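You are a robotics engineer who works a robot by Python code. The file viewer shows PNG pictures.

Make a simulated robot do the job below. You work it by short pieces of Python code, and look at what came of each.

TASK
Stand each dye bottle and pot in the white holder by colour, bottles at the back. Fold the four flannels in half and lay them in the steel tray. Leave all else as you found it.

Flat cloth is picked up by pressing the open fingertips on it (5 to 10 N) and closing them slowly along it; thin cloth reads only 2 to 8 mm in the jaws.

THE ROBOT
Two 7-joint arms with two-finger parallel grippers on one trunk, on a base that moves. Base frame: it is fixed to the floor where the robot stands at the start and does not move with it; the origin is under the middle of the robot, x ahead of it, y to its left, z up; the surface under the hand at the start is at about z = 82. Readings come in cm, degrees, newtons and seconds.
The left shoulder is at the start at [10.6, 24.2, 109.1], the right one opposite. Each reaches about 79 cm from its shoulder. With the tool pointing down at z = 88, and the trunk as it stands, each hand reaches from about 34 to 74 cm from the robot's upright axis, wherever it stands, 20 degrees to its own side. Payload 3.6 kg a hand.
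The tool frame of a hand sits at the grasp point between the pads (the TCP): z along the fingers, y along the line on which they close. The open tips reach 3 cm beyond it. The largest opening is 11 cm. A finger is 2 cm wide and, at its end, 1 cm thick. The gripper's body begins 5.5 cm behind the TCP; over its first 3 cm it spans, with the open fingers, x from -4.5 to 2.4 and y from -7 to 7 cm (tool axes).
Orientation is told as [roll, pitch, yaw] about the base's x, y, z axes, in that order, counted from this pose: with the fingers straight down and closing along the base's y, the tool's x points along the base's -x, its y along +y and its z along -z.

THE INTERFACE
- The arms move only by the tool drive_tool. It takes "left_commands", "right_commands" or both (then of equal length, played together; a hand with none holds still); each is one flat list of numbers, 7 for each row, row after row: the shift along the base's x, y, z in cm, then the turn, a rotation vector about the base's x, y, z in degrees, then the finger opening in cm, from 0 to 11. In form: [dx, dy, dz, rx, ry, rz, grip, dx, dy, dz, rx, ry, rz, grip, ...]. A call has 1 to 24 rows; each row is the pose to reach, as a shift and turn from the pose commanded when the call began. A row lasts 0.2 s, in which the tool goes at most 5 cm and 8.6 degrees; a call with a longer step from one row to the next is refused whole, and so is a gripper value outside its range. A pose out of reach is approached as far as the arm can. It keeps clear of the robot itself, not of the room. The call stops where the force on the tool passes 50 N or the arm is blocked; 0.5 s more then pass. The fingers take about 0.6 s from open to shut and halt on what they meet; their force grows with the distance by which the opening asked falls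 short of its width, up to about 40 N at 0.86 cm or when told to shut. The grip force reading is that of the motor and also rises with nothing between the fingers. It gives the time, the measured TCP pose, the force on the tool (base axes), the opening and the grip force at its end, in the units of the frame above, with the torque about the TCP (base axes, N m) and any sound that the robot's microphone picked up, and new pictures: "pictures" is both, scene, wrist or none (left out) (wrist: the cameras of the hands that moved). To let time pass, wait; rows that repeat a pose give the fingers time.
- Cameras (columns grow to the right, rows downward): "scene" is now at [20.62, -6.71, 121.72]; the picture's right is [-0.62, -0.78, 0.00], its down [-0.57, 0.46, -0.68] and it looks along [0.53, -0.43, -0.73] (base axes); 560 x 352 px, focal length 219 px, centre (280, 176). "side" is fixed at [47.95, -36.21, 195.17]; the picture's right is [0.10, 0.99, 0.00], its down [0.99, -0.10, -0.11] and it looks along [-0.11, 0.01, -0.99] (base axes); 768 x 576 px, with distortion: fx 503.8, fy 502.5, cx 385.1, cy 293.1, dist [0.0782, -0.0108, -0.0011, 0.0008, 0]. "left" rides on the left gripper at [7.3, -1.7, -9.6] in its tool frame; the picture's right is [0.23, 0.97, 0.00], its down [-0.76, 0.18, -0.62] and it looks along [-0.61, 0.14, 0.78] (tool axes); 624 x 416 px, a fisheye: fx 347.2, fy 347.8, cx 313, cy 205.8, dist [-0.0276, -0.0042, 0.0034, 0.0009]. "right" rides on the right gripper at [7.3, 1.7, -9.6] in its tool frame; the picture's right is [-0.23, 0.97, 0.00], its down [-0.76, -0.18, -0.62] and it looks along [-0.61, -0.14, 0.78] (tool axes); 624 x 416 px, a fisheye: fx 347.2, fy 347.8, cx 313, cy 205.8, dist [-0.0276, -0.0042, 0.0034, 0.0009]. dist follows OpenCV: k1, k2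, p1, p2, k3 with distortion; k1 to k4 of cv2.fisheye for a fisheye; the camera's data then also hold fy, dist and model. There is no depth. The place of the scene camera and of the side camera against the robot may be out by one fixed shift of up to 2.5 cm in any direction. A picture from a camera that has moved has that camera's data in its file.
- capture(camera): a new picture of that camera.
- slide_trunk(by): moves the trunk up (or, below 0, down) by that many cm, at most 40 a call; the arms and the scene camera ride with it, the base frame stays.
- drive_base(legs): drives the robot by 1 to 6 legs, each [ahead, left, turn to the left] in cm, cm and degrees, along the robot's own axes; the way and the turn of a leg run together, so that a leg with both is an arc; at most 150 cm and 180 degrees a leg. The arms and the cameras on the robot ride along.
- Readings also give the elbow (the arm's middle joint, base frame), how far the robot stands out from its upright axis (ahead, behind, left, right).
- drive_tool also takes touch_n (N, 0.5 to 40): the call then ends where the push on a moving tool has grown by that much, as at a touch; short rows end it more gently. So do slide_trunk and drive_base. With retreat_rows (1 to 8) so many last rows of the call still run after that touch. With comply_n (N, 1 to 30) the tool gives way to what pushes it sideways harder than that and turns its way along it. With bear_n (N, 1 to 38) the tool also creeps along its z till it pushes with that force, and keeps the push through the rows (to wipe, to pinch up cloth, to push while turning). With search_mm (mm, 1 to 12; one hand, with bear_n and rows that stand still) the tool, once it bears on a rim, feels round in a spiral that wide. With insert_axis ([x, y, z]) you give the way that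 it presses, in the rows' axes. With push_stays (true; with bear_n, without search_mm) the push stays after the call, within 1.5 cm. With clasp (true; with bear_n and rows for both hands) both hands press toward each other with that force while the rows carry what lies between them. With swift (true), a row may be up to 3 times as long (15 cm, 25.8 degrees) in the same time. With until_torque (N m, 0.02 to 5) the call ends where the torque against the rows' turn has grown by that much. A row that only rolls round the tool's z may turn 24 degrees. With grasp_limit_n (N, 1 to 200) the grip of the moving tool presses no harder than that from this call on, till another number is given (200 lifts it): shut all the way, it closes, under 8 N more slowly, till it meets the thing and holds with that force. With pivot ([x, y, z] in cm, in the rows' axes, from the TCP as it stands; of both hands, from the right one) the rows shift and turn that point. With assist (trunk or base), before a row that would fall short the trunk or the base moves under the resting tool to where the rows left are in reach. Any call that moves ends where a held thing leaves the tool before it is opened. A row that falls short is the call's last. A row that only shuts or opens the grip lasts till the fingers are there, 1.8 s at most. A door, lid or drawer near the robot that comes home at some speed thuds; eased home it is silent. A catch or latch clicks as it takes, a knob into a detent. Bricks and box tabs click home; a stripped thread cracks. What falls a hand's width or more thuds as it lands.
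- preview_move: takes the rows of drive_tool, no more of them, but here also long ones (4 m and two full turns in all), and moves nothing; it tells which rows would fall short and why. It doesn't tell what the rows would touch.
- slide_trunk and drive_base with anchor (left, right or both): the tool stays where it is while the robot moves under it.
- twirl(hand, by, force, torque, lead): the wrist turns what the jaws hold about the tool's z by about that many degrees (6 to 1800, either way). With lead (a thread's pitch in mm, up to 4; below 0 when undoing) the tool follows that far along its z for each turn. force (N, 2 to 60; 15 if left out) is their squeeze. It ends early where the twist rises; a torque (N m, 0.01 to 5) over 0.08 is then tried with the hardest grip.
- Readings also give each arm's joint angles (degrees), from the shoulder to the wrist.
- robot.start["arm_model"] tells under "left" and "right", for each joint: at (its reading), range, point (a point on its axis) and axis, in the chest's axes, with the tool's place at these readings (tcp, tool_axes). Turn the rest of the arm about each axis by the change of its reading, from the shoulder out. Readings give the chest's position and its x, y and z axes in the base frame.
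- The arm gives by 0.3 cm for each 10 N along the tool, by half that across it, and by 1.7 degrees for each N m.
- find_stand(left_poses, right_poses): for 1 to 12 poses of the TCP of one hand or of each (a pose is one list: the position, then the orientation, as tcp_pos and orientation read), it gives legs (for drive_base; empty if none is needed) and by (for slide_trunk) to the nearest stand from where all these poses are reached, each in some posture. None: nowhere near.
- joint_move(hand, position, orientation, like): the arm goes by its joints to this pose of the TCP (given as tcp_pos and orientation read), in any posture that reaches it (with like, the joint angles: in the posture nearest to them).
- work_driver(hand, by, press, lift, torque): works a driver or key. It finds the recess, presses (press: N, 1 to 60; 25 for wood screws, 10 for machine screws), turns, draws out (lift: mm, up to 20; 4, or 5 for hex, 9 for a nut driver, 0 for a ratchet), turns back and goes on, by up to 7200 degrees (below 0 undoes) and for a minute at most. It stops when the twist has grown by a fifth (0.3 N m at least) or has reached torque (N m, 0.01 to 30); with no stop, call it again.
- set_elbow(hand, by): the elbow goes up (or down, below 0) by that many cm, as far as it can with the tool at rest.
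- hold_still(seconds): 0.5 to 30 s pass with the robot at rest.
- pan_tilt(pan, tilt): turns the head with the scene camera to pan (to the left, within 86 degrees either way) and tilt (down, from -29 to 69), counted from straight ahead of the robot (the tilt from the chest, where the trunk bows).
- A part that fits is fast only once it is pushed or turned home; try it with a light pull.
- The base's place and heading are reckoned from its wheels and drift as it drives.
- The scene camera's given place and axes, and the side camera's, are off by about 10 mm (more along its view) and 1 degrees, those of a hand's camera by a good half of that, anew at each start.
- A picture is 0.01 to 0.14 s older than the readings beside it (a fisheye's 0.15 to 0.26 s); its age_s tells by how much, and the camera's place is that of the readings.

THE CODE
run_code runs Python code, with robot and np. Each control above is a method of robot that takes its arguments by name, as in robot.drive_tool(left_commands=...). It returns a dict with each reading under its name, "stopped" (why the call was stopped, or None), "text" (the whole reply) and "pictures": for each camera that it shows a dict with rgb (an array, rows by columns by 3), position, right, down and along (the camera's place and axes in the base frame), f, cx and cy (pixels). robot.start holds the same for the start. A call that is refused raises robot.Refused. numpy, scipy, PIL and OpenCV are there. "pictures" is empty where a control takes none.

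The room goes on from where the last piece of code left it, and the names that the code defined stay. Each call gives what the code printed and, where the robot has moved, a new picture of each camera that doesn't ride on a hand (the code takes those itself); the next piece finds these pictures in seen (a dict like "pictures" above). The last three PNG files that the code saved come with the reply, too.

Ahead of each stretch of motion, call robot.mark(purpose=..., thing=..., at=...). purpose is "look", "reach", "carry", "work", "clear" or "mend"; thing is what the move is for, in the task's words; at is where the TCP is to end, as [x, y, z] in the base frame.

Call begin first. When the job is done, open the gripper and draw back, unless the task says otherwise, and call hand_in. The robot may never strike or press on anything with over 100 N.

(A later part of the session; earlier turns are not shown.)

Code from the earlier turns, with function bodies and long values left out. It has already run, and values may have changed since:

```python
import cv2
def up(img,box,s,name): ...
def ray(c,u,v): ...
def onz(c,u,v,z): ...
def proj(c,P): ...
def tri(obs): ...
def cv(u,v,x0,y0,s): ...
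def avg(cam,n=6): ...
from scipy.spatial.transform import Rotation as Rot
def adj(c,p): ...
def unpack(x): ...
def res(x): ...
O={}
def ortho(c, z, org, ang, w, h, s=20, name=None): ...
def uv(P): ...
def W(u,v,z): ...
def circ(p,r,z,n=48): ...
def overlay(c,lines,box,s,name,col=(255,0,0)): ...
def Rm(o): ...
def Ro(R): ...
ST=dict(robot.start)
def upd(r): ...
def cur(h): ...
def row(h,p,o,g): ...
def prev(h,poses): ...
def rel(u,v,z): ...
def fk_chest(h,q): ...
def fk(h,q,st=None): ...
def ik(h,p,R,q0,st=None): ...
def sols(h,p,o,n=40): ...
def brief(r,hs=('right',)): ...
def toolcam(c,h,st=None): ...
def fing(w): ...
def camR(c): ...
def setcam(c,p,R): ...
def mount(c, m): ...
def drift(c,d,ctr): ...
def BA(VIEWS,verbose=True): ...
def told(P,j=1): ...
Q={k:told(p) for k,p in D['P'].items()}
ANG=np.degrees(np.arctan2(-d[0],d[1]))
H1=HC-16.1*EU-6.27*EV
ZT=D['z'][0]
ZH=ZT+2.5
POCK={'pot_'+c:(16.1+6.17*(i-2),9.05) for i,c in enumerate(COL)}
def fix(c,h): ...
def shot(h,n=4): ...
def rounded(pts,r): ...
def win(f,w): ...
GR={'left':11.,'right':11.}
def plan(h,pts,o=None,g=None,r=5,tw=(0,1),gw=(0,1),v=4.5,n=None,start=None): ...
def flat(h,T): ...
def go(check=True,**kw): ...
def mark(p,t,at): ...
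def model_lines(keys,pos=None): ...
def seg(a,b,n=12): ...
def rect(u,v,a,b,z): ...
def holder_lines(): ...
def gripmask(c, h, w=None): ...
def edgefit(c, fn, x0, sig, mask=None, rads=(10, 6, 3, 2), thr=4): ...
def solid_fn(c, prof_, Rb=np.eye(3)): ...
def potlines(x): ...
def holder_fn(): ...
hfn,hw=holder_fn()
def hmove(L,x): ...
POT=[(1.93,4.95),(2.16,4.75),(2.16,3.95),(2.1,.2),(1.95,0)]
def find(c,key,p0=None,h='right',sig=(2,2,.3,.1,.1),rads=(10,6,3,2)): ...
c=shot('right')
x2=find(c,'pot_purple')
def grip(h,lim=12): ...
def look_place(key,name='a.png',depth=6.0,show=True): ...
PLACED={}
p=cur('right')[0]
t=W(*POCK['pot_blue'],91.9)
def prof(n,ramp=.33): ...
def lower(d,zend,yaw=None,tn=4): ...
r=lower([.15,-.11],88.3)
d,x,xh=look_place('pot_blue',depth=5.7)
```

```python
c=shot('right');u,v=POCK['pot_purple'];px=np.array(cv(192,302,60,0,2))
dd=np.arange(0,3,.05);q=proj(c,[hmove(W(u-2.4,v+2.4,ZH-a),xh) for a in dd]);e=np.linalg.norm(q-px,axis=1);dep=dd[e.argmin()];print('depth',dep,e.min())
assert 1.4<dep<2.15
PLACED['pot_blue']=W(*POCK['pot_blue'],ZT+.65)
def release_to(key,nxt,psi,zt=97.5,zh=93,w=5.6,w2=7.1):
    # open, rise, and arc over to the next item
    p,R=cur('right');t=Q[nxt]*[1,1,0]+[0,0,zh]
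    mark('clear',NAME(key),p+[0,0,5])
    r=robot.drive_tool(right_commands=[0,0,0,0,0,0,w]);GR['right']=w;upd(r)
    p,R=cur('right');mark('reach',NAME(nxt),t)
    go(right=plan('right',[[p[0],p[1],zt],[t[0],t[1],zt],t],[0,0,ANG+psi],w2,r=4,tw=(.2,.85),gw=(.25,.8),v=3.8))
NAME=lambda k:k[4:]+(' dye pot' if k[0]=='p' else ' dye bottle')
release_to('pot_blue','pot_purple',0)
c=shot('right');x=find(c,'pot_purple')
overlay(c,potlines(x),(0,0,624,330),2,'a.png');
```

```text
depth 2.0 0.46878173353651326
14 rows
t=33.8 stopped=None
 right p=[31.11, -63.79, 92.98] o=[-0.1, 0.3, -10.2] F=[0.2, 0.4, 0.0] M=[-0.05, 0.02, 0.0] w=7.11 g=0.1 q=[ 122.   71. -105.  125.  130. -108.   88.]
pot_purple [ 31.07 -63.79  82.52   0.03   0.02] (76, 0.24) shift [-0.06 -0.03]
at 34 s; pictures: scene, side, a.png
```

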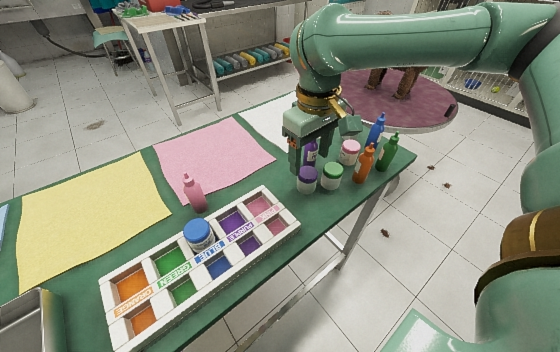

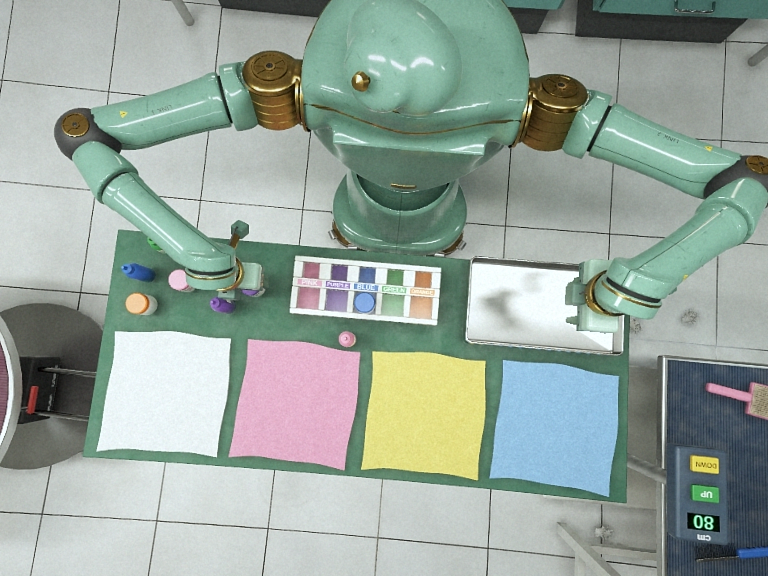

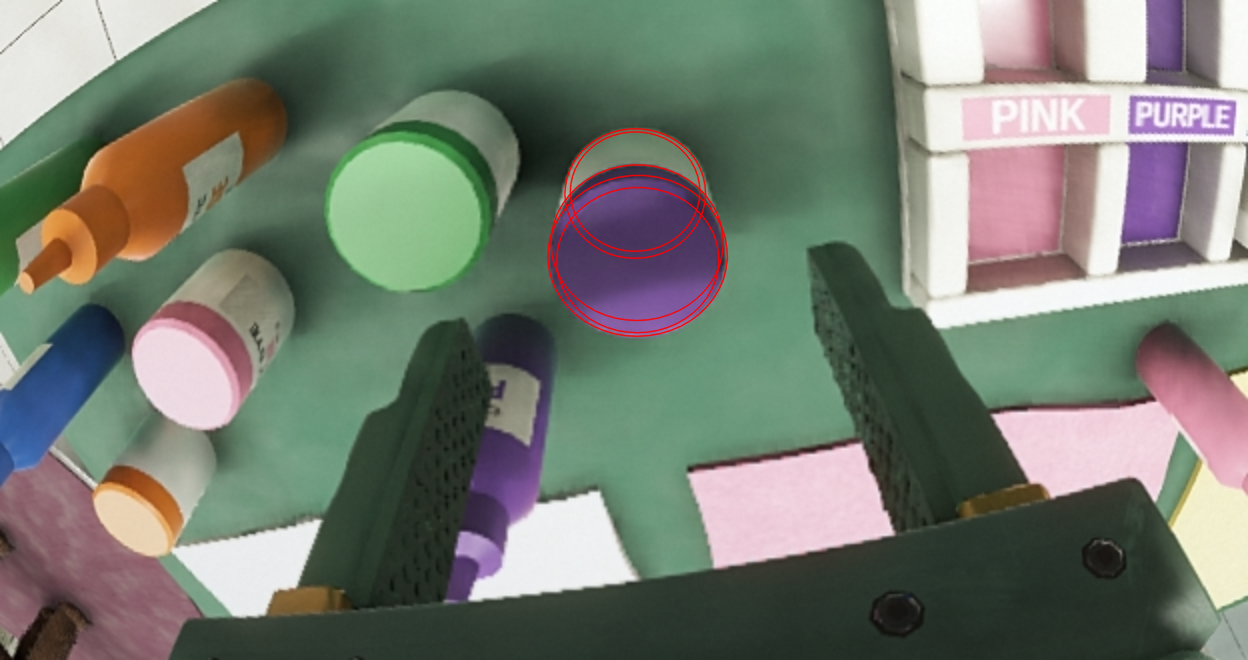

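```python
def clear(pos,psi,w,others,body=True):
    R=Rm([0,0,ANG+psi]);out=(99,'')
    def dr(q,x0,x1,y0,y1): return np.hypot(max(x0-q[0],0,q[0]-x1),max(y0-abs(q[1]),0,abs(q[1])-y1))
    for k,pp in others.items():
        q=R.T@(np.r_[pp[:2]-pos[:2],0])
        d=dr(q,-1.05,1.05,w/2,w/2+1.3)-2.2 if k[0]=='p' else dr(q,-1.3,1.3,w/2,w/2+2.0)-1.5
        if k[0]=='b' and body:d=min(d,dr(q,-4.5,2.4,0,7)+.3)
        out=min(out,(round(d,1),k))
    return out
left_=[k for k in O if k!='pot_blue'];pl=dict(PLACED)
for k in['pot_purple','pot_green','pot_pink','pot_orange','bot_purple','bot_orange','bot_green','bot_blue','bot_pink']:
    left_.remove(k);oth={j:Q[j] for j in left_};oth.update(pl)
    print(k,'pick ',[(s,clear(Q[k],s,7 if k[0]=='p' else 5.6,oth,k[0]=='p')[0]) for s in range(-20,111,10)])
    t=W(*POCK[k],0);print('     place',[(s,clear(t,s,5.5 if k[0]=='p' else 4.2,oth,k[0]=='p')[0]) for s in range(-20,111,10)]);pl[k]=t
```

```text
pot_purple pick  [(-20, np.float64(-1.2)), (-10, np.float64(-1.3)), (0, np.float64(-0.8)), (10, np.float64(0.0)), (20, np.float64(0.3)), (30, np.float64(0.1)), (40, np.float64(0.3)), (50, np.float64(0.2)), (60, np.float64(0.2)), (70, np.float64(0.7)), (80, np.float64(1.6)), (90, np.float64(2.2)), (100, np.float64(1.5)), (110, np.float64(0.9))]
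     place [(-20, np.float64(-0.2)), (-10, np.float64(-0.2)), (0, np.float64(-0.1)), (10, np.float64(-0.2)), (20, np.float64(-0.2)), (30, np.float64(0.2)), (40, np.float64(0.8)), (50, np.float64(1.5)), (60, np.float64(2.1)), (70, np.float64(1.7)), (80, np.float64(0.9)), (90, np.float64(1.6)), (100, np.float64(2.0)), (110, np.float64(2.2))]
pot_green pick  [(-20, np.float64(0.1)), (-10, np.float64(0.1)), (0, np.float64(0.8)), (10, np.float64(1.6)), (20, np.float64(2.6)), (30, np.float64(2.2)), (40, np.float64(1.4)), (50, np.float64(0.5)), (60, np.float64(0.3)), (70, np.float64(0.3)), (80, np.float64(0.3)), (90, np.float64(0.4)), (100, np.float64(0.3)), (110, np.float64(0.4))]
     place [(-20, np.float64(-0.2)), (-10, np.float64(-0.2)), (0, np.float64(-0.1)), (10, np.float64(-0.2)), (20, np.float64(-0.2)), (30, np.float64(0.2)), (40, np.float64(0.8)), (50, np.float64(1.5)), (60, np.float64(2.1)), (70, np.float64(2.6)), (80, np.float64(3.1)), (90, np.float64(3.6)), (100, np.float64(3.1)), (110, np.float64(2.6))]
pot_pink pick  [(-20, np.float64(1.6)), (-10, np.float64(1.7)), (0, np.float64(1.7)), (10, np.float64(1.6)), (20, np.float64(1.8)), (30, np.float64(0.9)), (40, np.float64(0.1)), (50, np.float64(-0.3)), (60, np.float64(-0.1)), (70, np.float64(-0.2)), (80, np.float64(-0.2)), (90, np.float64(0.3)), (100, np.float64(0.3)), (110, np.float64(0.9))]
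     place [(-20, np.float64(-0.2)), (-10, np.float64(-0.2)), (0, np.float64(-0.1)), (10, np.float64(-0.2)), (20, np.float64(-0.2)), (30, np.float64(0.2)), (40, np.float64(0.8)), (50, np.float64(1.5)), (60, np.float64(2.1)), (70, np.float64(2.6)), (80, np.float64(3.1)), (90, np.float64(3.6)), (100, np.float64(3.1)), (110, np.float64(2.6))]
pot_orange pick  [(-20, np.float64(3.2)), (-10, np.float64(3.8)), (0, np.float64(4.5)), (10, np.float64(4.5)), (20, np.float64(4.0)), (30, np.float64(3.3)), (40, np.float64(2.7)), (50, np.float64(2.0)), (60, np.float64(1.1)), (70, np.float64(0.2)), (80, np.float64(-0.5)), (90, np.float64(-0.4)), (100, np.float64(-0.4)), (110, np.float64(-0.5))]
     place [(-20, np.float64(-0.2)), (-10, np.float64(-0.2)), (0, np.float64(-0.1)), (10, np.float64(-0.2)), (20, np.float64(-0.2)), (30, np.float64(0.2)), (40, np.float64(0.8)), (50, np.float64(1.5)), (60, np.float64(2.1)), (70, np.float64(2.6)), (80, np.float64(3.1)), (90, np.float64(3.6)), (100, np.float64(3.1)), (110, np.float64(2.6))]
bot_purple pick  [(-20, np.float64(6.7)), (-10, np.float64(7.3)), (0, np.float64(8.1)), (10, np.float64(8.9)), (20, np.float64(9.5)), (30, np.float64(10.0)), (40, np.float64(9.5)), (50, np.float64(8.9)), (60, np.float64(8.1)), (70, np.float64(7.4)), (80, np.float64(6.7)), (90, np.float64(6.3)), (100, np.float64(6.0)), (110, np.float64(6.0))]
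     place [(-20, np.float64(2.5)), (-10, np.float64(2.9)), (0, np.float64(3.3)), (10, np.float64(2.9)), (20, np.float64(2.5)), (30, np.float64(2.1)), (40, np.float64(1.5)), (50, np.float64(1.0)), (60, np.float64(0.6)), (70, np.float64(0.4)), (80, np.float64(0.4)), (90, np.float64(0.5)), (100, np.float64(0.4)), (110, np.float64(0.4))]
bot_orange pick  [(-20, np.float64(1.3)), (-10, np.float64(1.5)), (0, np.float64(1.4)), (10, np.float64(1.3)), (20, np.float64(1.6)), (30, np.float64(2.2)), (40, np.float64(3.0)), (50, np.float64(3.8)), (60, np.float64(4.4)), (70, np.float64(4.9)), (80, np.float64(5.4)), (90, np.float64(5.1)), (100, np.float64(4.6)), (110, np.float64(4.1))]
     place [(-20, np.float64(2.5)), (-10, np.float64(2.9)), (0, np.float64(3.3)), (10, np.float64(2.9)), (20, np.float64(2.5)), (30, np.float64(2.1)), (40, np.float64(1.5)), (50, np.float64(1.0)), (60, np.float64(0.6)), (70, np.float64(0.4)), (80, np.float64(0.4)), (90, np.float64(0.5)), (100, np.float64(0.4)), (110, np.float64(0.4))]
bot_green pick  [(-20, np.float64(4.7)), (-10, np.float64(4.2)), (0, np.float64(3.6)), (10, np.float64(2.8)), (20, np.float64(2.0)), (30, np.float64(1.4)), (40, np.float64(1.2)), (50, np.float64(1.3)), (60, np.float64(1.3)), (70, np.float64(1.2)), (80, np.float64(1.3)), (90, np.float64(1.8)), (100, np.float64(2.6)), (110, np.float64(3.4))]
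     place [(-20, np.float64(0.4)), (-10, np.float64(0.5)), (0, np.float64(0.6)), (10, np.float64(0.5)), (20, np.float64(0.4)), (30, np.float64(0.7)), (40, np.float64(1.2)), (50, np.float64(1.0)), (60, np.float64(0.6)), (70, np.float64(0.4)), (80, np.float64(0.4)), (90, np.float64(0.5)), (100, np.float64(0.4)), (110, np.float64(0.4))]
bot_blue pick  [(-20, np.float64(29.5)), (-10, np.float64(29.6)), (0, np.float64(29.6)), (10, np.float64(29.5)), (20, np.float64(29.6)), (30, np.float64(29.8)), (40, np.float64(30.1)), (50, np.float64(30.6)), (60, np.float64(31.1)), (70, np.float64(31.8)), (80, np.float64(32.5)), (90, np.float64(32.6)), (100, np.float64(32.0)), (110, np.float64(31.3))]
     place [(-20, np.float64(0.4)), (-10, np.float64(0.5)), (0, np.float64(0.6)), (10, np.float64(0.5)), (20, np.float64(0.4)), (30, np.float64(0.7)), (40, np.float64(1.2)), (50, np.float64(1.0)), (60, np.float64(0.6)), (70, np.float64(0.4)), (80, np.float64(0.4)), (90, np.float64(0.5)), (100, np.float64(0.4)), (110, np.float64(0.4))]
bot_pink pick  [(-20, np.float64(3.7)), (-10, np.float64(4.3)), (0, np.float64(5.0)), (10, np.float64(4.4)), (20, np.float64(3.7)), (30, np.float64(3.1)), (40, np.float64(2.6)), (50, np.float64(2.4)), (60, np.float64(2.3)), (70, np.float64(2.4)), (80, np.float64(2.3)), (90, np.float64(2.3)), (100, np.float64(2.5)), (110, np.float64(2.6))]
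     place [(-20, np.float64(0.4)), (-10, np.float64(0.5)), (0, np.float64(0.6)), (10, np.float64(0.5)), (20, np.float64(0.4)), (30, np.float64(0.7)), (40, np.float64(1.2)), (50, np.float64(1.0)), (60, np.float64(0.6)), (70, np.float64(0.4)), (80, np.float64(0.4)), (90, np.float64(0.5)), (100, np.float64(0.4)), (110, np.float64(0.4))]
at 34 s; pictures: none, as the robot has not moved
```

```python
def then(h,T,*a,**k): return T+plan(h,*a,start=T[-1],**k)
def checked_grip(key,tol=.6):
    c=shot('right');x=find(c,key);p,R=cur('right');o=R.T@(x[:3]-p);print('in tool',o)
    if abs(o[0])>tol or abs(o[1])>tol+.2:
        overlay(c,potlines(x),(0,0,624,330),2,'a.png');raise Exception('item off centre')
    r=grip('right',12 if key[0]=='p' else 10);w=r['right_gripper_width']
    assert (3.9<w<4.6) if key[0]=='p' else (2.5<w<3.3)
def carry(key,psi,zt,zh,via=None):
    p=cur('right')[0];t=W(*POCK[key],zh);mark('carry',NAME(key),t-[0,0,2.9])
    go(right=plan('right',[[p[0],p[1],zt]]+(via or [])+[[t[0],t[1],zt],t],[0,0,ANG+psi],r=4,tw=(.2,.85),v=3.6))
p=np.array([31.12,-63.8,88.1]);mark('reach','purple dye pot',p)
T=plan('right',[p+[0,0,3.3]],[0,0,ANG+88],6.8)
T=then('right',T,[p],v=1.2)
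go(right=T)
checked_grip('pot_purple')
carry('pot_purple',62,95.5,91.7)
d,x,xh=look_place('pot_purple',depth=5.6)
```

```text
24 rows
t=38.9 stopped=None
 right p=[31.12, -63.73, 88.16] o=[0.1, -0.4, 77.2] F=[0.2, -0.1, 0.0] M=[0.02, 0.03, 0.0] w=6.8 g=0.0 q=[ 103.   71.  -93.  125.  121. -105.   -1.]
pot_purple [ 31.14 -63.97  82.52  -0.02   0.03] (76, 0.23) shift [ 0.01 -0.22]
in tool [ 0.27 -0.08  5.64]
t=41.1 stopped=None
 right p=[31.12, -63.8, 88.16] o=[0.1, -0.2, 77.2] F=[-0.1, 0.2, 0.0] M=[-0.02, -0.01, 0.0] w=4.33 g=9.8 q=[ 103.   72.  -93.  126.  121. -105.   -1.]
11 rows
t=43.7 stopped=None
 right p=[36.24, -45.81, 91.64] o=[-0.1, -0.1, 51.6] F=[-0.2, 0.2, -0.6] M=[-0.02, -0.02, 0.0] w=4.33 g=10.0 q=[ 114.   37.  -99.  119.  127. -101.   50.]
held [ 36.07 -46.09  86.14  -0.31  -0.21] (53, 0.24) in tool [ 0.34 -0.03  5.5 ] | holder [ 0.14 -0.09  0.09  0.34  0.01 -0.4 ] (109, 0.24) | pocket - foot [ 0.22  0.11 -1.45]
at 44 s; pictures: scene, side, a.png
```

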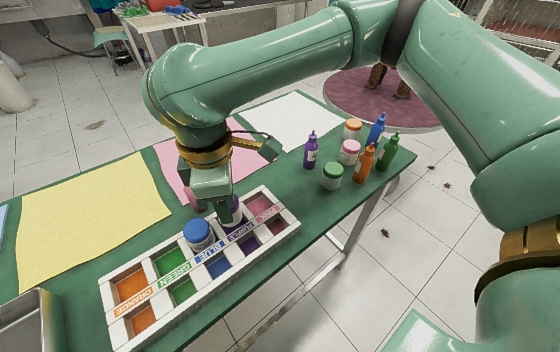

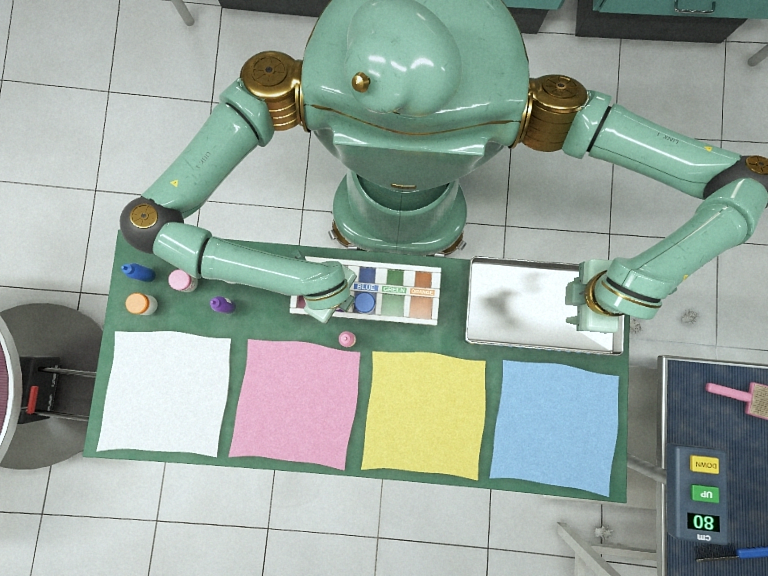

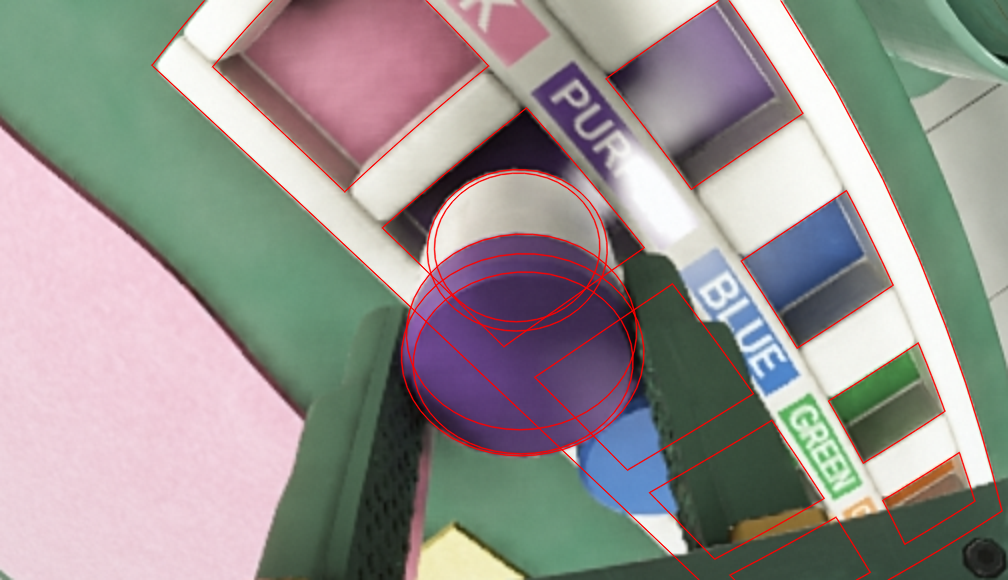

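```python
POT=[(1.97,5.05),(2.21,4.85),(2.21,4.03),(2.15,.2),(2,0)]
d,x,xh=look_place('pot_purple',depth=5.9,show=False)
def place(key,d,zend):
    assert np.hypot(*d[:2])<.7
    mark('carry',NAME(key),np.r_[cur('right')[0][:2]+d[:2],zend])
    r=lower(d,zend);z=r['right_tcp_pos'][2]
    assert r['stopped'] and abs(z-zend)<.45,'not seated'
    PLACED[key]=W(*POCK[key],ZT+.6)
place('pot_purple',d,88.75)
release_to('pot_purple','pot_green',22,zt=99)
c=shot('right');x=find(c,'pot_green')
overlay(c,potlines(x),(0,0,624,330),2,'a.png');
```

```text
held [ 36.18 -45.98  85.81  -0.29  -0.2 ] (53, 0.23) in tool [ 0.18 -0.05  5.83] | holder [ 0.13 -0.08  0.08  0.29  0.01 -0.39] (109, 0.24) | pocket - foot [ 0.1   0.01 -1.12]
13 rows
t=46.8 stopped=stopped in row 13 (right hand): the force on the tool changed by as much as was asked; the commanded pose now lies on the row's line, as far along as the tool got
 right p=[36.38, -45.85, 88.8] o=[-0.1, -0.1, 51.6] F=[-0.1, 0.1, -0.7] M=[-0.01, -0.02, 0.0] w=4.33 g=9.9 q=[ 110.   36. -100.  119.  122.  -99.   50.]
15 rows
t=50.6 stopped=None
 right p=[27.82, -68.51, 93.03] o=[-0.1, -0.1, 11.4] F=[0.0, -0.1, 0.0] M=[0.01, 0.0, 0.0] w=7.12 g=0.1 q=[ 128.   82. -109.  127.  131. -111.   59.]
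pot_green [ 27.67 -68.5   81.99   0.02   0.02] (76, 0.26) shift [-0.14 -0.  ]
at 51 s; pictures: scene, side, a.png
```

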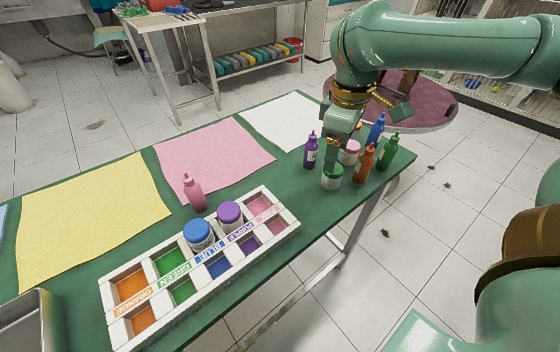

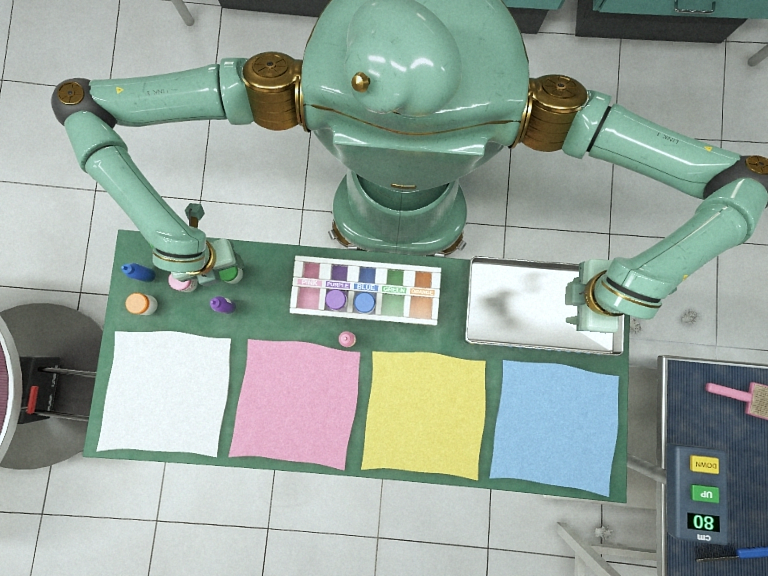

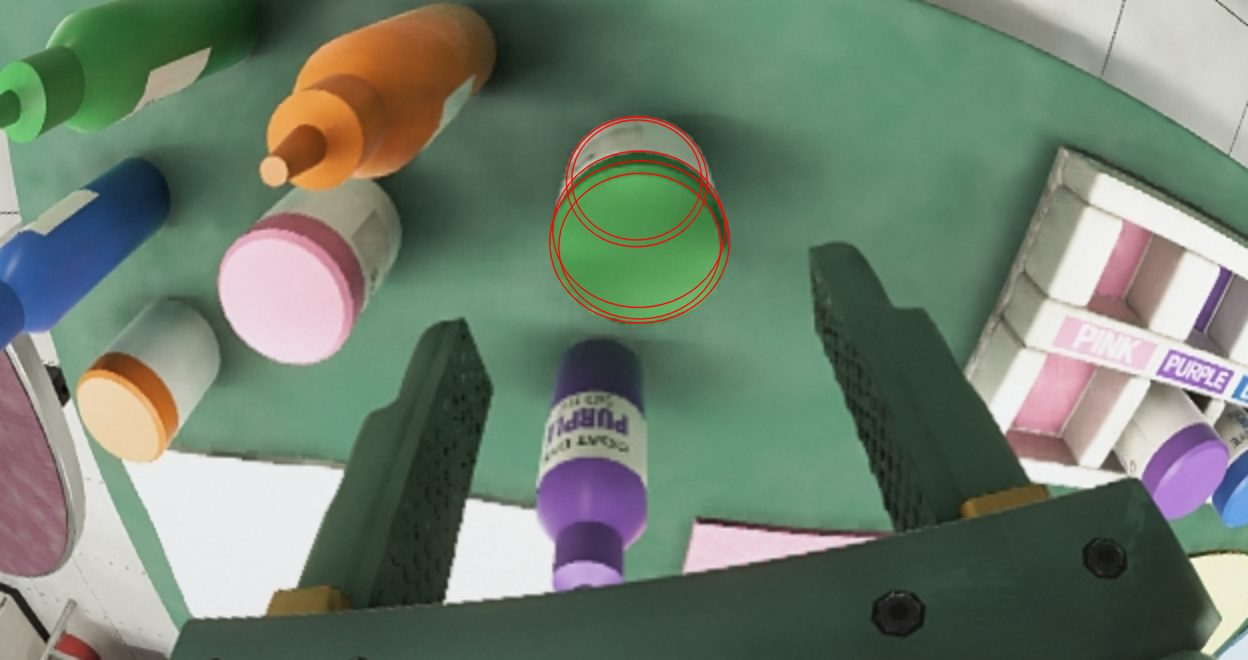

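```python
def descend(key,x,z,psi):
    p=np.r_[x[:2],z];mark('reach',NAME(key),p);p0=cur('right')[0]
    go(right=plan('right',[np.r_[x[:2],p0[2]-1.5],p],[0,0,ANG+psi],r=1,v=1.7))
descend('pot_green',x,88.1,22)
checked_grip('pot_green')
carry('pot_green',55,97,91.5)
d,x,xh=look_place('pot_green',depth=5.9)
```

```text
5 rows
t=51.9 stopped=None
 right p=[27.68, -68.51, 88.11] o=[-0.2, 0.0, 11.3] F=[0.2, -0.1, 0.1] M=[0.01, 0.02, 0.0] w=7.12 g=0.1 q=[ 120.   82. -111.  128.  120. -102.   55.]
pot_green [ 27.7  -68.61  82.13   0.01   0.02] (76, 0.32) shift [-0.11 -0.11]
in tool [ 0.   -0.08  5.98]
t=54.3 stopped=None
 right p=[27.67, -68.52, 88.13] o=[-0.1, 0.2, 11.3] F=[-0.8, -0.5, 1.6] M=[0.02, 0.02, 0.0] w=4.33 g=8.0 q=[ 120.   82. -111.  127.  120. -102.   55.]
19 rows
t=58.3 stopped=None
 right p=[38.46, -33.7, 91.49] o=[0.1, -0.2, 44.5] F=[0.1, -0.1, -0.5] M=[0.01, 0.01, 0.0] w=4.33 g=7.9 q=[ 116.   14. -101.  105.  128.  -95.   63.]
held [ 38.47 -33.74  85.58   0.31   0.14] (53, 0.24) in tool [ 0.04 -0.04  5.91] | holder [ 0.09 -0.08 -0.21  0.24  0.   -0.32] (83, 0.24) | pocket - foot [ 0.1  -0.11 -1.12]
at 58 s; pictures: scene, side, a.png
```

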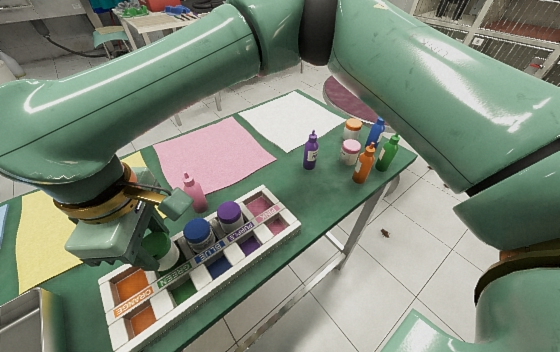

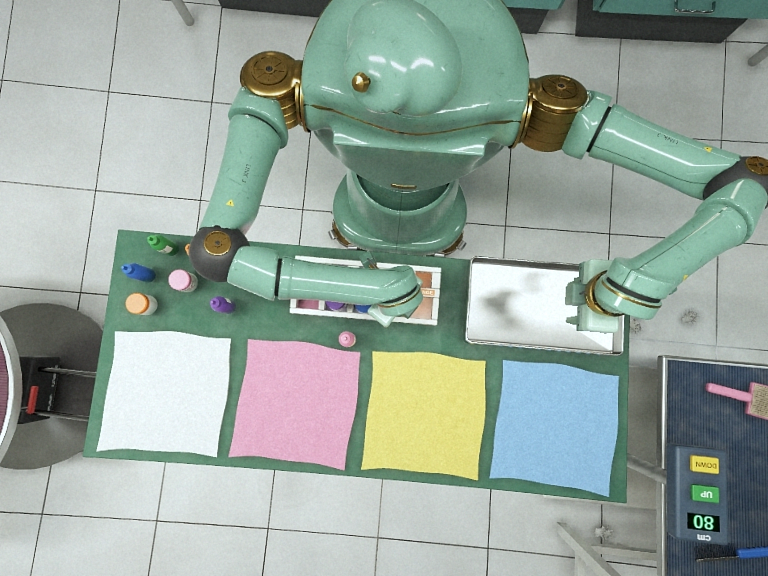

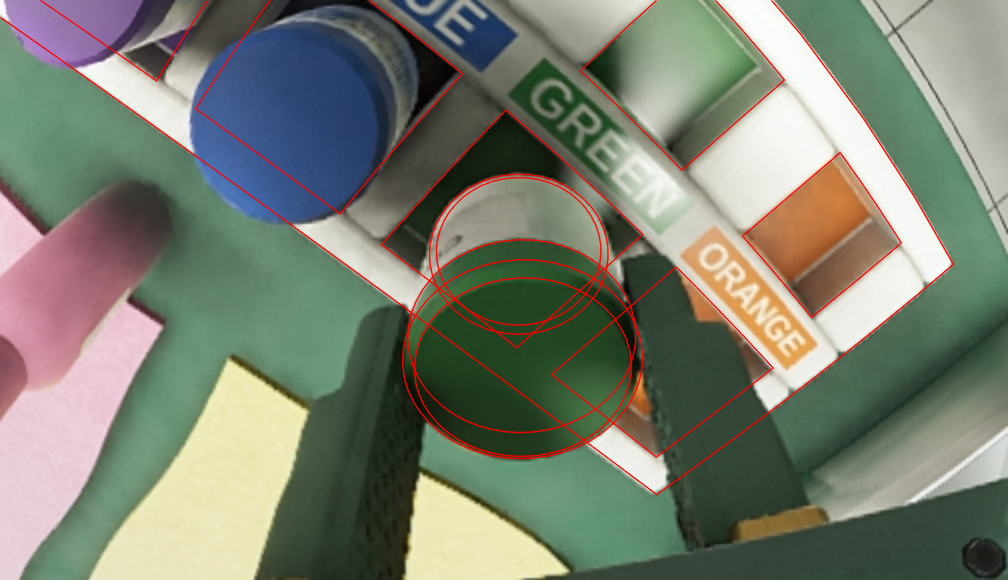

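```python
place('pot_green',d,88.7)
H1=H1+[.11,-.09,0]
release_to('pot_green','pot_pink',10,zt=100,zh=93,w2=7.0)
c=shot('right');x=find(c,'pot_pink')
overlay(c,potlines(x),(0,0,624,330),2,'a.png');
```

```text
12 rows
t=61.2 stopped=stopped in row 12 (right hand): the force on the tool changed by as much as was asked; the commanded pose now lies on the row's line, as far along as the tool got
 right p=[38.59, -33.82, 88.84] o=[0.1, -0.2, 44.5] F=[-0.1, -0.1, -0.8] M=[0.01, -0.01, 0.0] w=4.33 g=9.1 q=[ 113.   14. -102.  105.  124.  -93.   63.]
23 rows
t=66.7 stopped=None
 right p=[28.72, -78.33, 93.06] o=[0.0, 0.0, -0.4] F=[0.1, -0.2, 0.2] M=[0.02, 0.01, 0.0] w=6.94 g=0.1 q=[ 131.   86. -113.  111.  131. -114.   52.]
pot_pink [ 28.59 -78.33  82.16   0.04   0.02] (76, 0.24) shift [-0.13  0.07]
at 67 s; pictures: scene, side, a.png
```

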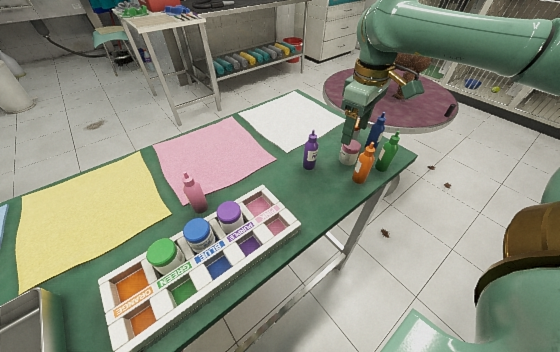

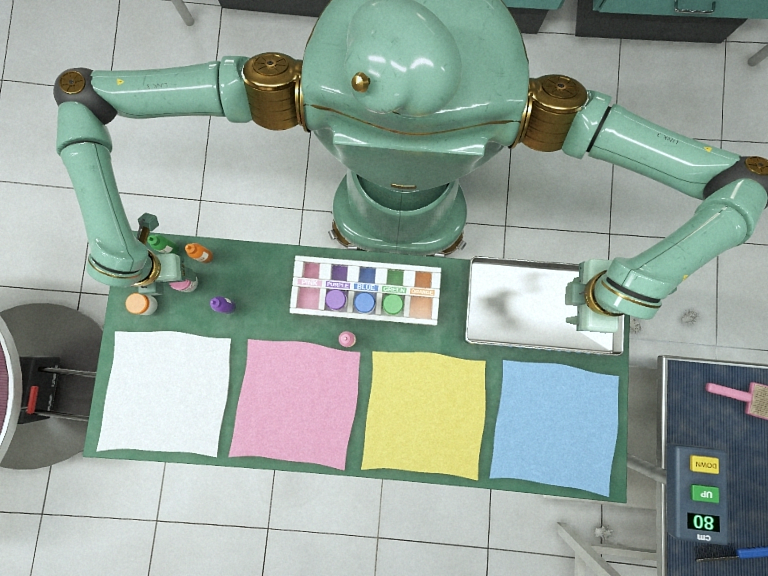

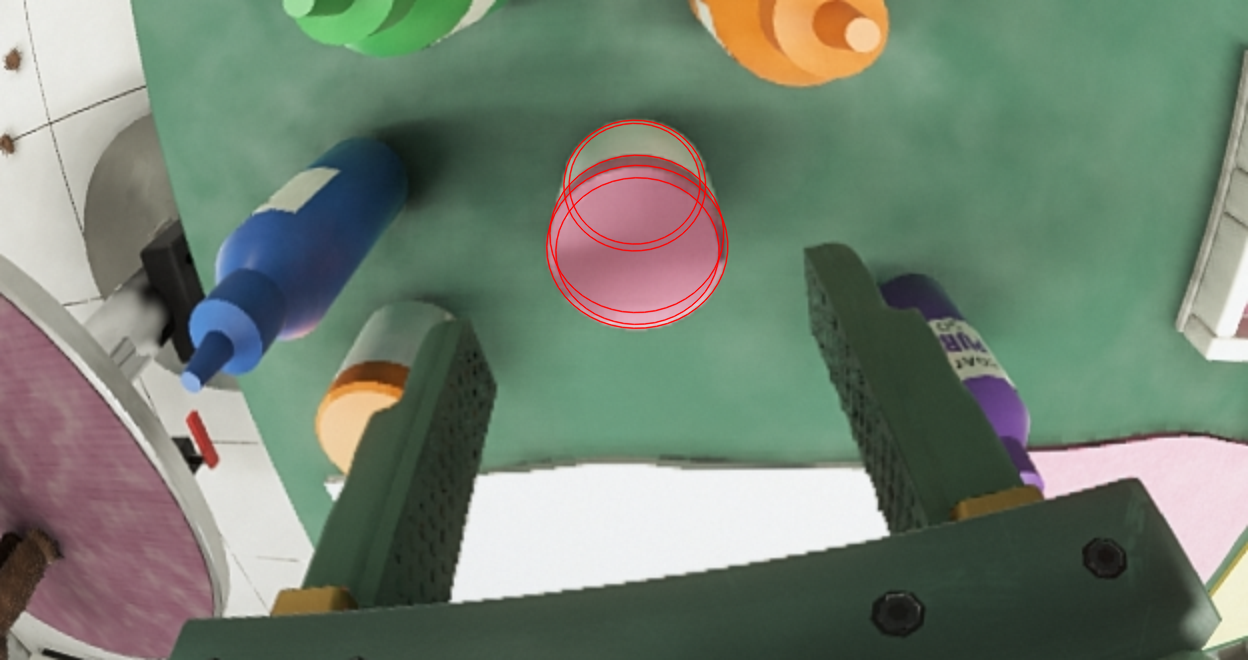

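```python
descend('pot_pink',x,88.15,10)
checked_grip('pot_pink')
def carry(key,psi,zt,zh,zt2=None,v=4.2,tw=(.25,.85)):
    p=cur('right')[0];t=W(*POCK[key],zh);mark('carry',NAME(key),t-[0,0,2.9])
    go(right=plan('right',[[p[0],p[1],zt],[t[0],t[1],zt2 or zt],t],[0,0,ANG+psi],r=4.5,tw=tw,v=v))
carry('pot_pink',55,102,91.5,zt2=99)
d,x,xh=look_place('pot_pink',depth=5.9)
```

```text
5 rows
t=68.0 stopped=None
 right p=[28.62, -78.4, 88.14] o=[0.0, 0.1, -0.5] F=[0.0, 0.1, -0.1] M=[-0.01, -0.01, 0.0] w=6.94 g=0.1 q=[ 124.   86. -115.  111.  122. -103.   46.]
pot_pink [ 28.62 -78.42  82.     0.51   0.02] (77, 0.27) shift [-0.1  -0.03]
in tool [-0.01 -0.02  6.14]
t=70.2 stopped=None
 right p=[28.59, -78.37, 88.12] o=[0.0, 0.3, -0.4] F=[0.0, 0.1, -0.1] M=[-0.01, -0.01, -0.01] w=4.33 g=11.6 q=[ 124.   86. -114.  111.  122. -103.   47.]
16 rows
t=73.7 stopped=None
 right p=[35.24, -52.05, 91.52] o=[0.0, -0.3, 44.3] F=[-0.2, -0.1, -0.6] M=[0.01, -0.03, 0.0] w=4.33 g=11.2 q=[ 117.   48. -103.  122.  126.  -99.   49.]
held [ 35.28 -52.08  85.64  -0.1   -0.06] (54, 0.24) in tool [ 0.02 -0.05  5.88] | holder [ 0.06 -0.16  0.27  0.03  0.   -0.59] (116, 0.27) | pocket - foot [-0.17 -0.13 -0.73]
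at 74 s; pictures: scene, side, a.png
```

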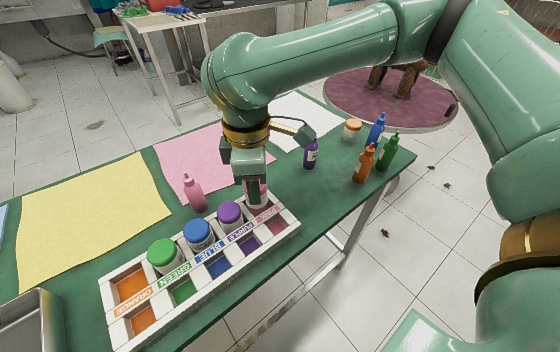

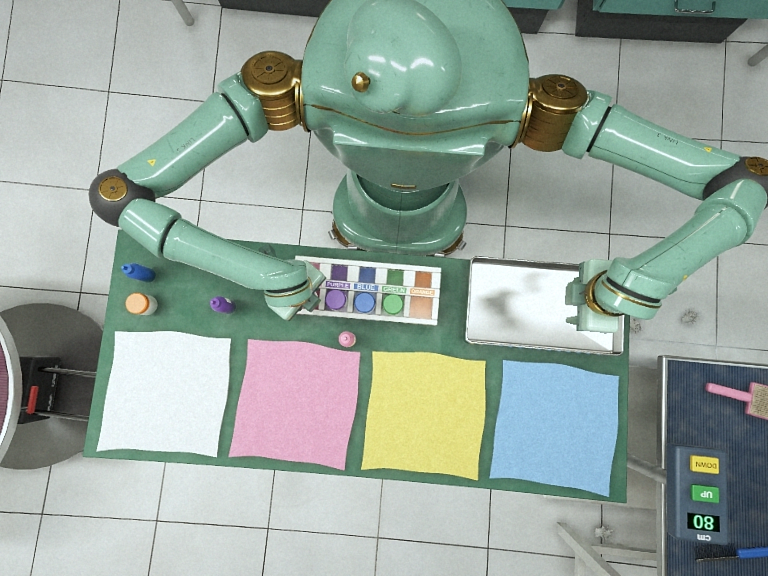

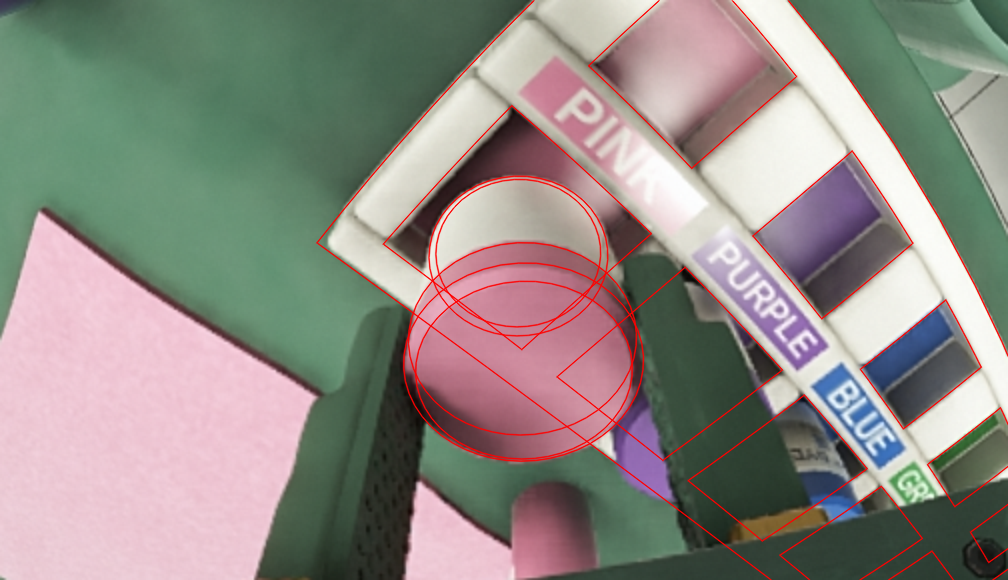

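```python
place('pot_pink',np.array([-.11,-.07]),88.8)
release_to('pot_pink','pot_orange',25,zt=100,zh=93,w2=7.0)
c=shot('right');x=find(c,'pot_orange')
overlay(c,potlines(x),(0,0,624,330),2,'a.png');
```

```text
12 rows
t=76.6 stopped=stopped in row 12 (right hand): the force on the tool changed by as much as was asked; the commanded pose now lies on the row's line, as far along as the tool got
 right p=[35.13, -52.08, 88.78] o=[0.0, -0.3, 44.2] F=[-0.3, -0.1, -0.8] M=[0.01, -0.04, -0.01] w=4.33 g=11.9 q=[ 113.   48. -104.  122.  121.  -97.   48.]
19 rows
t=81.7 stopped=None
 right p=[32.92, -87.42, 92.94] o=[-0.1, -0.2, 14.6] F=[-0.3, 0.1, 0.1] M=[-0.01, -0.04, 0.0] w=7.04 g=0.1 q=[ 118.   78. -102.   85.  129. -112.   18.]
pot_orange [ 32.8  -87.46  82.04   0.02   0.02] (76, 0.23) shift [-0.12 -0.12]
at 82 s; pictures: scene, side, a.png
```

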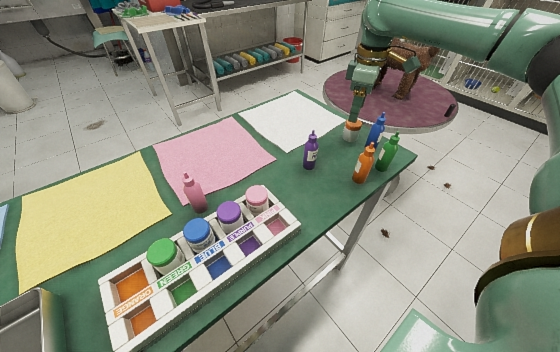

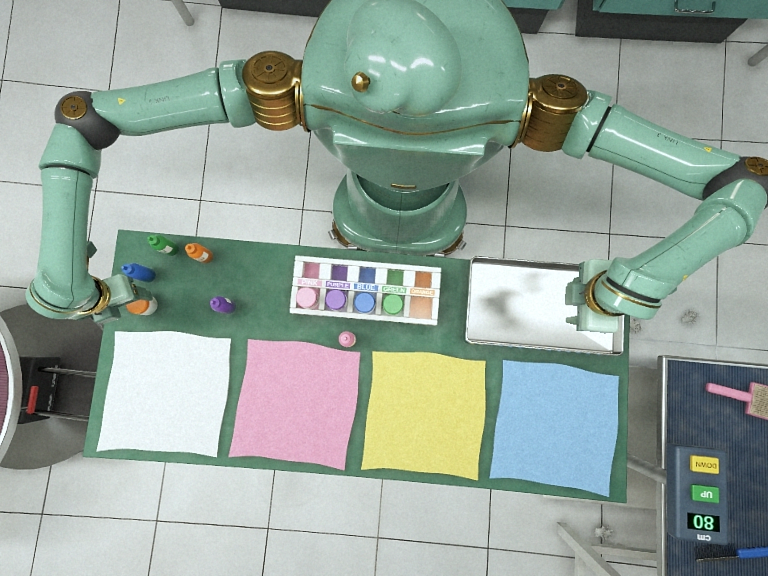

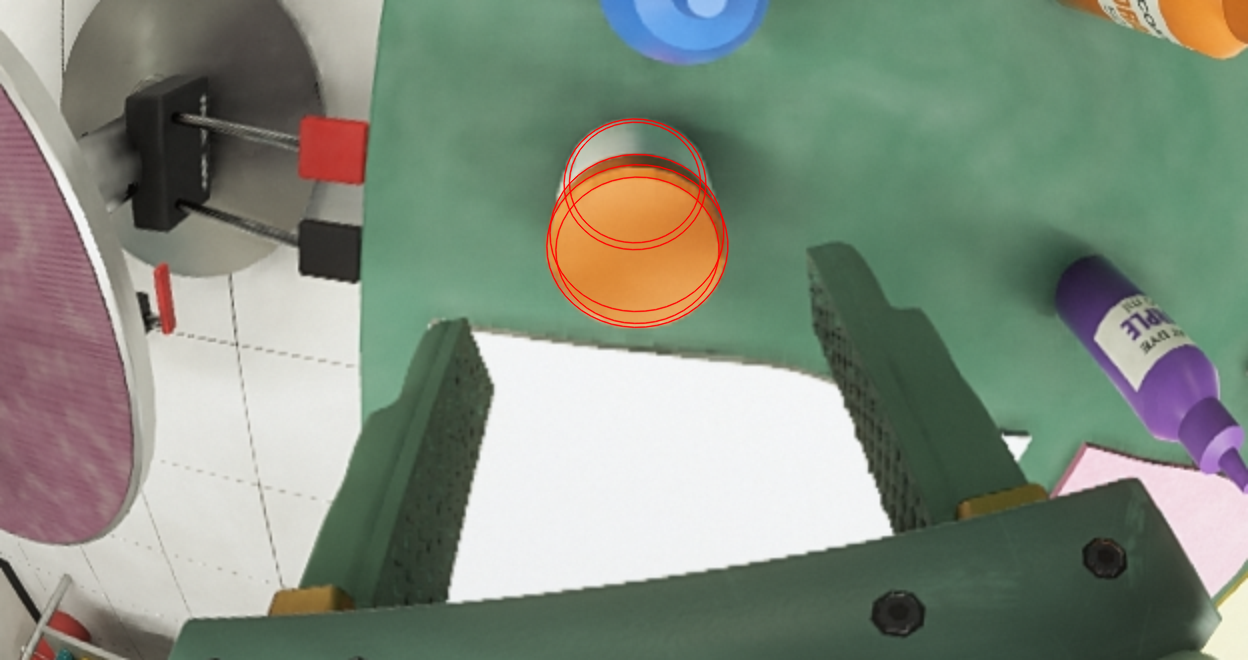

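```python
def prof(n):
    ramp=min(.33,5/n);t=(np.arange(n)+.5)/n;v=np.minimum(np.minimum(1,t/ramp+.15),np.maximum(.04,(1-t-.3/n)/ramp));return np.cumsum(v)/v.sum()
descend('pot_orange',x,88.15,25)
checked_grip('pot_orange')
carry('pot_orange',55,102,91.5,zt2=99,v=4.8)
d,x,xh=look_place('pot_orange',depth=5.9)
```

```text
5 rows
t=83.2 stopped=None
 right p=[32.81, -87.41, 88.15] o=[0.0, 0.0, 14.5] F=[-0.3, -0.1, 0.0] M=[0.01, -0.04, -0.01] w=7.04 g=0.0 q=[ 117.   78. -109.   85.  124. -101.   12.]
pot_orange [ 32.78 -87.47  82.09   0.03   0.02] (76, 0.27) shift [-0.14 -0.13]
in tool [ 0.04 -0.05  6.06]
t=85.5 stopped=None
 right p=[32.83, -87.4, 88.17] o=[0.1, 0.2, 14.6] F=[-0.2, -0.1, -0.1] M=[0.02, -0.04, 0.0] w=4.33 g=10.4 q=[ 117.   78. -109.   85.  125. -101.   12.]
21 rows
t=90.2 stopped=None
 right p=[39.67, -27.74, 91.48] o=[-0.2, -0.1, 44.3] F=[-0.3, 0.0, -0.9] M=[0.0, -0.04, 0.0] w=4.33 g=11.1 q=[ 117.    2. -102.   94.  130.  -94.   63.]
held [ 39.67 -27.79  85.52  -0.12  -0.2 ] (52, 0.24) in tool [ 0.05 -0.02  5.96] | holder [-0.09  0.13  0.15  0.04  0.02 -0.52] (61, 0.22) | pocket - foot [ 0.04  0.1  -0.72]
at 90 s; pictures: scene, side, a.png
```

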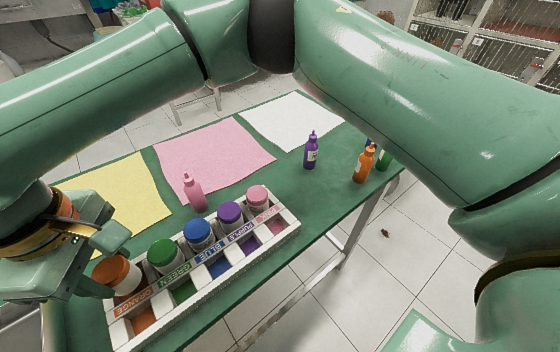

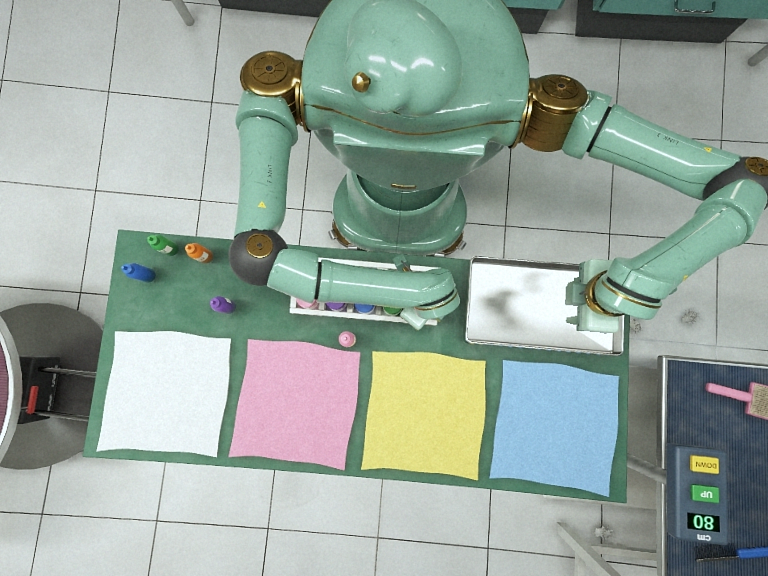

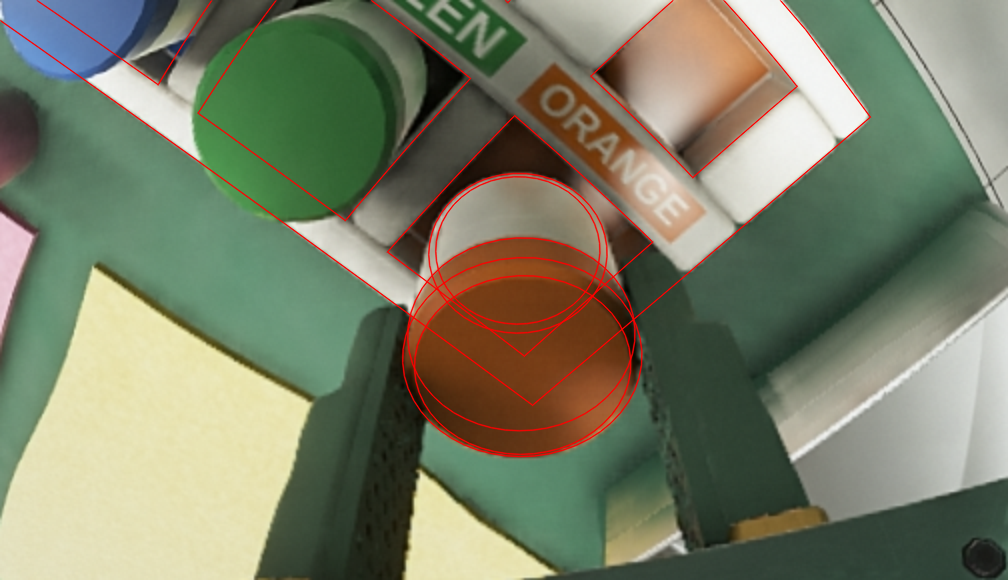

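```python
place('pot_orange',d,88.8)
BOT=[(1.4,0),(1.5,.15),(1.5,7.2),(.93,8.3),(.93,9.5),(.2,11.0)]
def botlines(x): return [Rot.from_rotvec(np.radians([x[3],x[4],0])).apply(circ([0,0],r,h))+x[:3] for r,h in BOT]
release_to('pot_orange','bot_pink',30,zt=100,zh=95,w2=6.0)
c=shot('right');x=find(c,'bot_pink',sig=(2,2,.15,.1,.1))
overlay(c,botlines(x),(160,40,480,280),4,'a.png');
```

```text
11 rows
t=92.8 stopped=stopped in row 11 (right hand): the force on the tool changed by as much as was asked; the commanded pose now lies on the row's line, as far along as the tool got
 right p=[39.72, -27.64, 88.94] o=[-0.2, -0.1, 44.2] F=[-0.2, -0.4, -0.6] M=[0.05, -0.03, 0.0] w=4.33 g=10.1 q=[ 114.    2. -103.   94.  127.  -92.   63.]
12 rows
t=96.3 stopped=None
 right p=[44.84, -44.14, 95.03] o=[-0.1, -0.2, 19.5] F=[-0.3, -0.3, 0.1] M=[0.03, -0.04, 0.0] w=5.93 g=0.0 q=[ 123.   25. -106.   96.  135.  -97.   67.]
bot_pink [ 44.66 -44.2   82.65   0.52   0.01] (59, 0.31) shift [-0.24 -0.02]
at 96 s; pictures: scene, side, a.png
```

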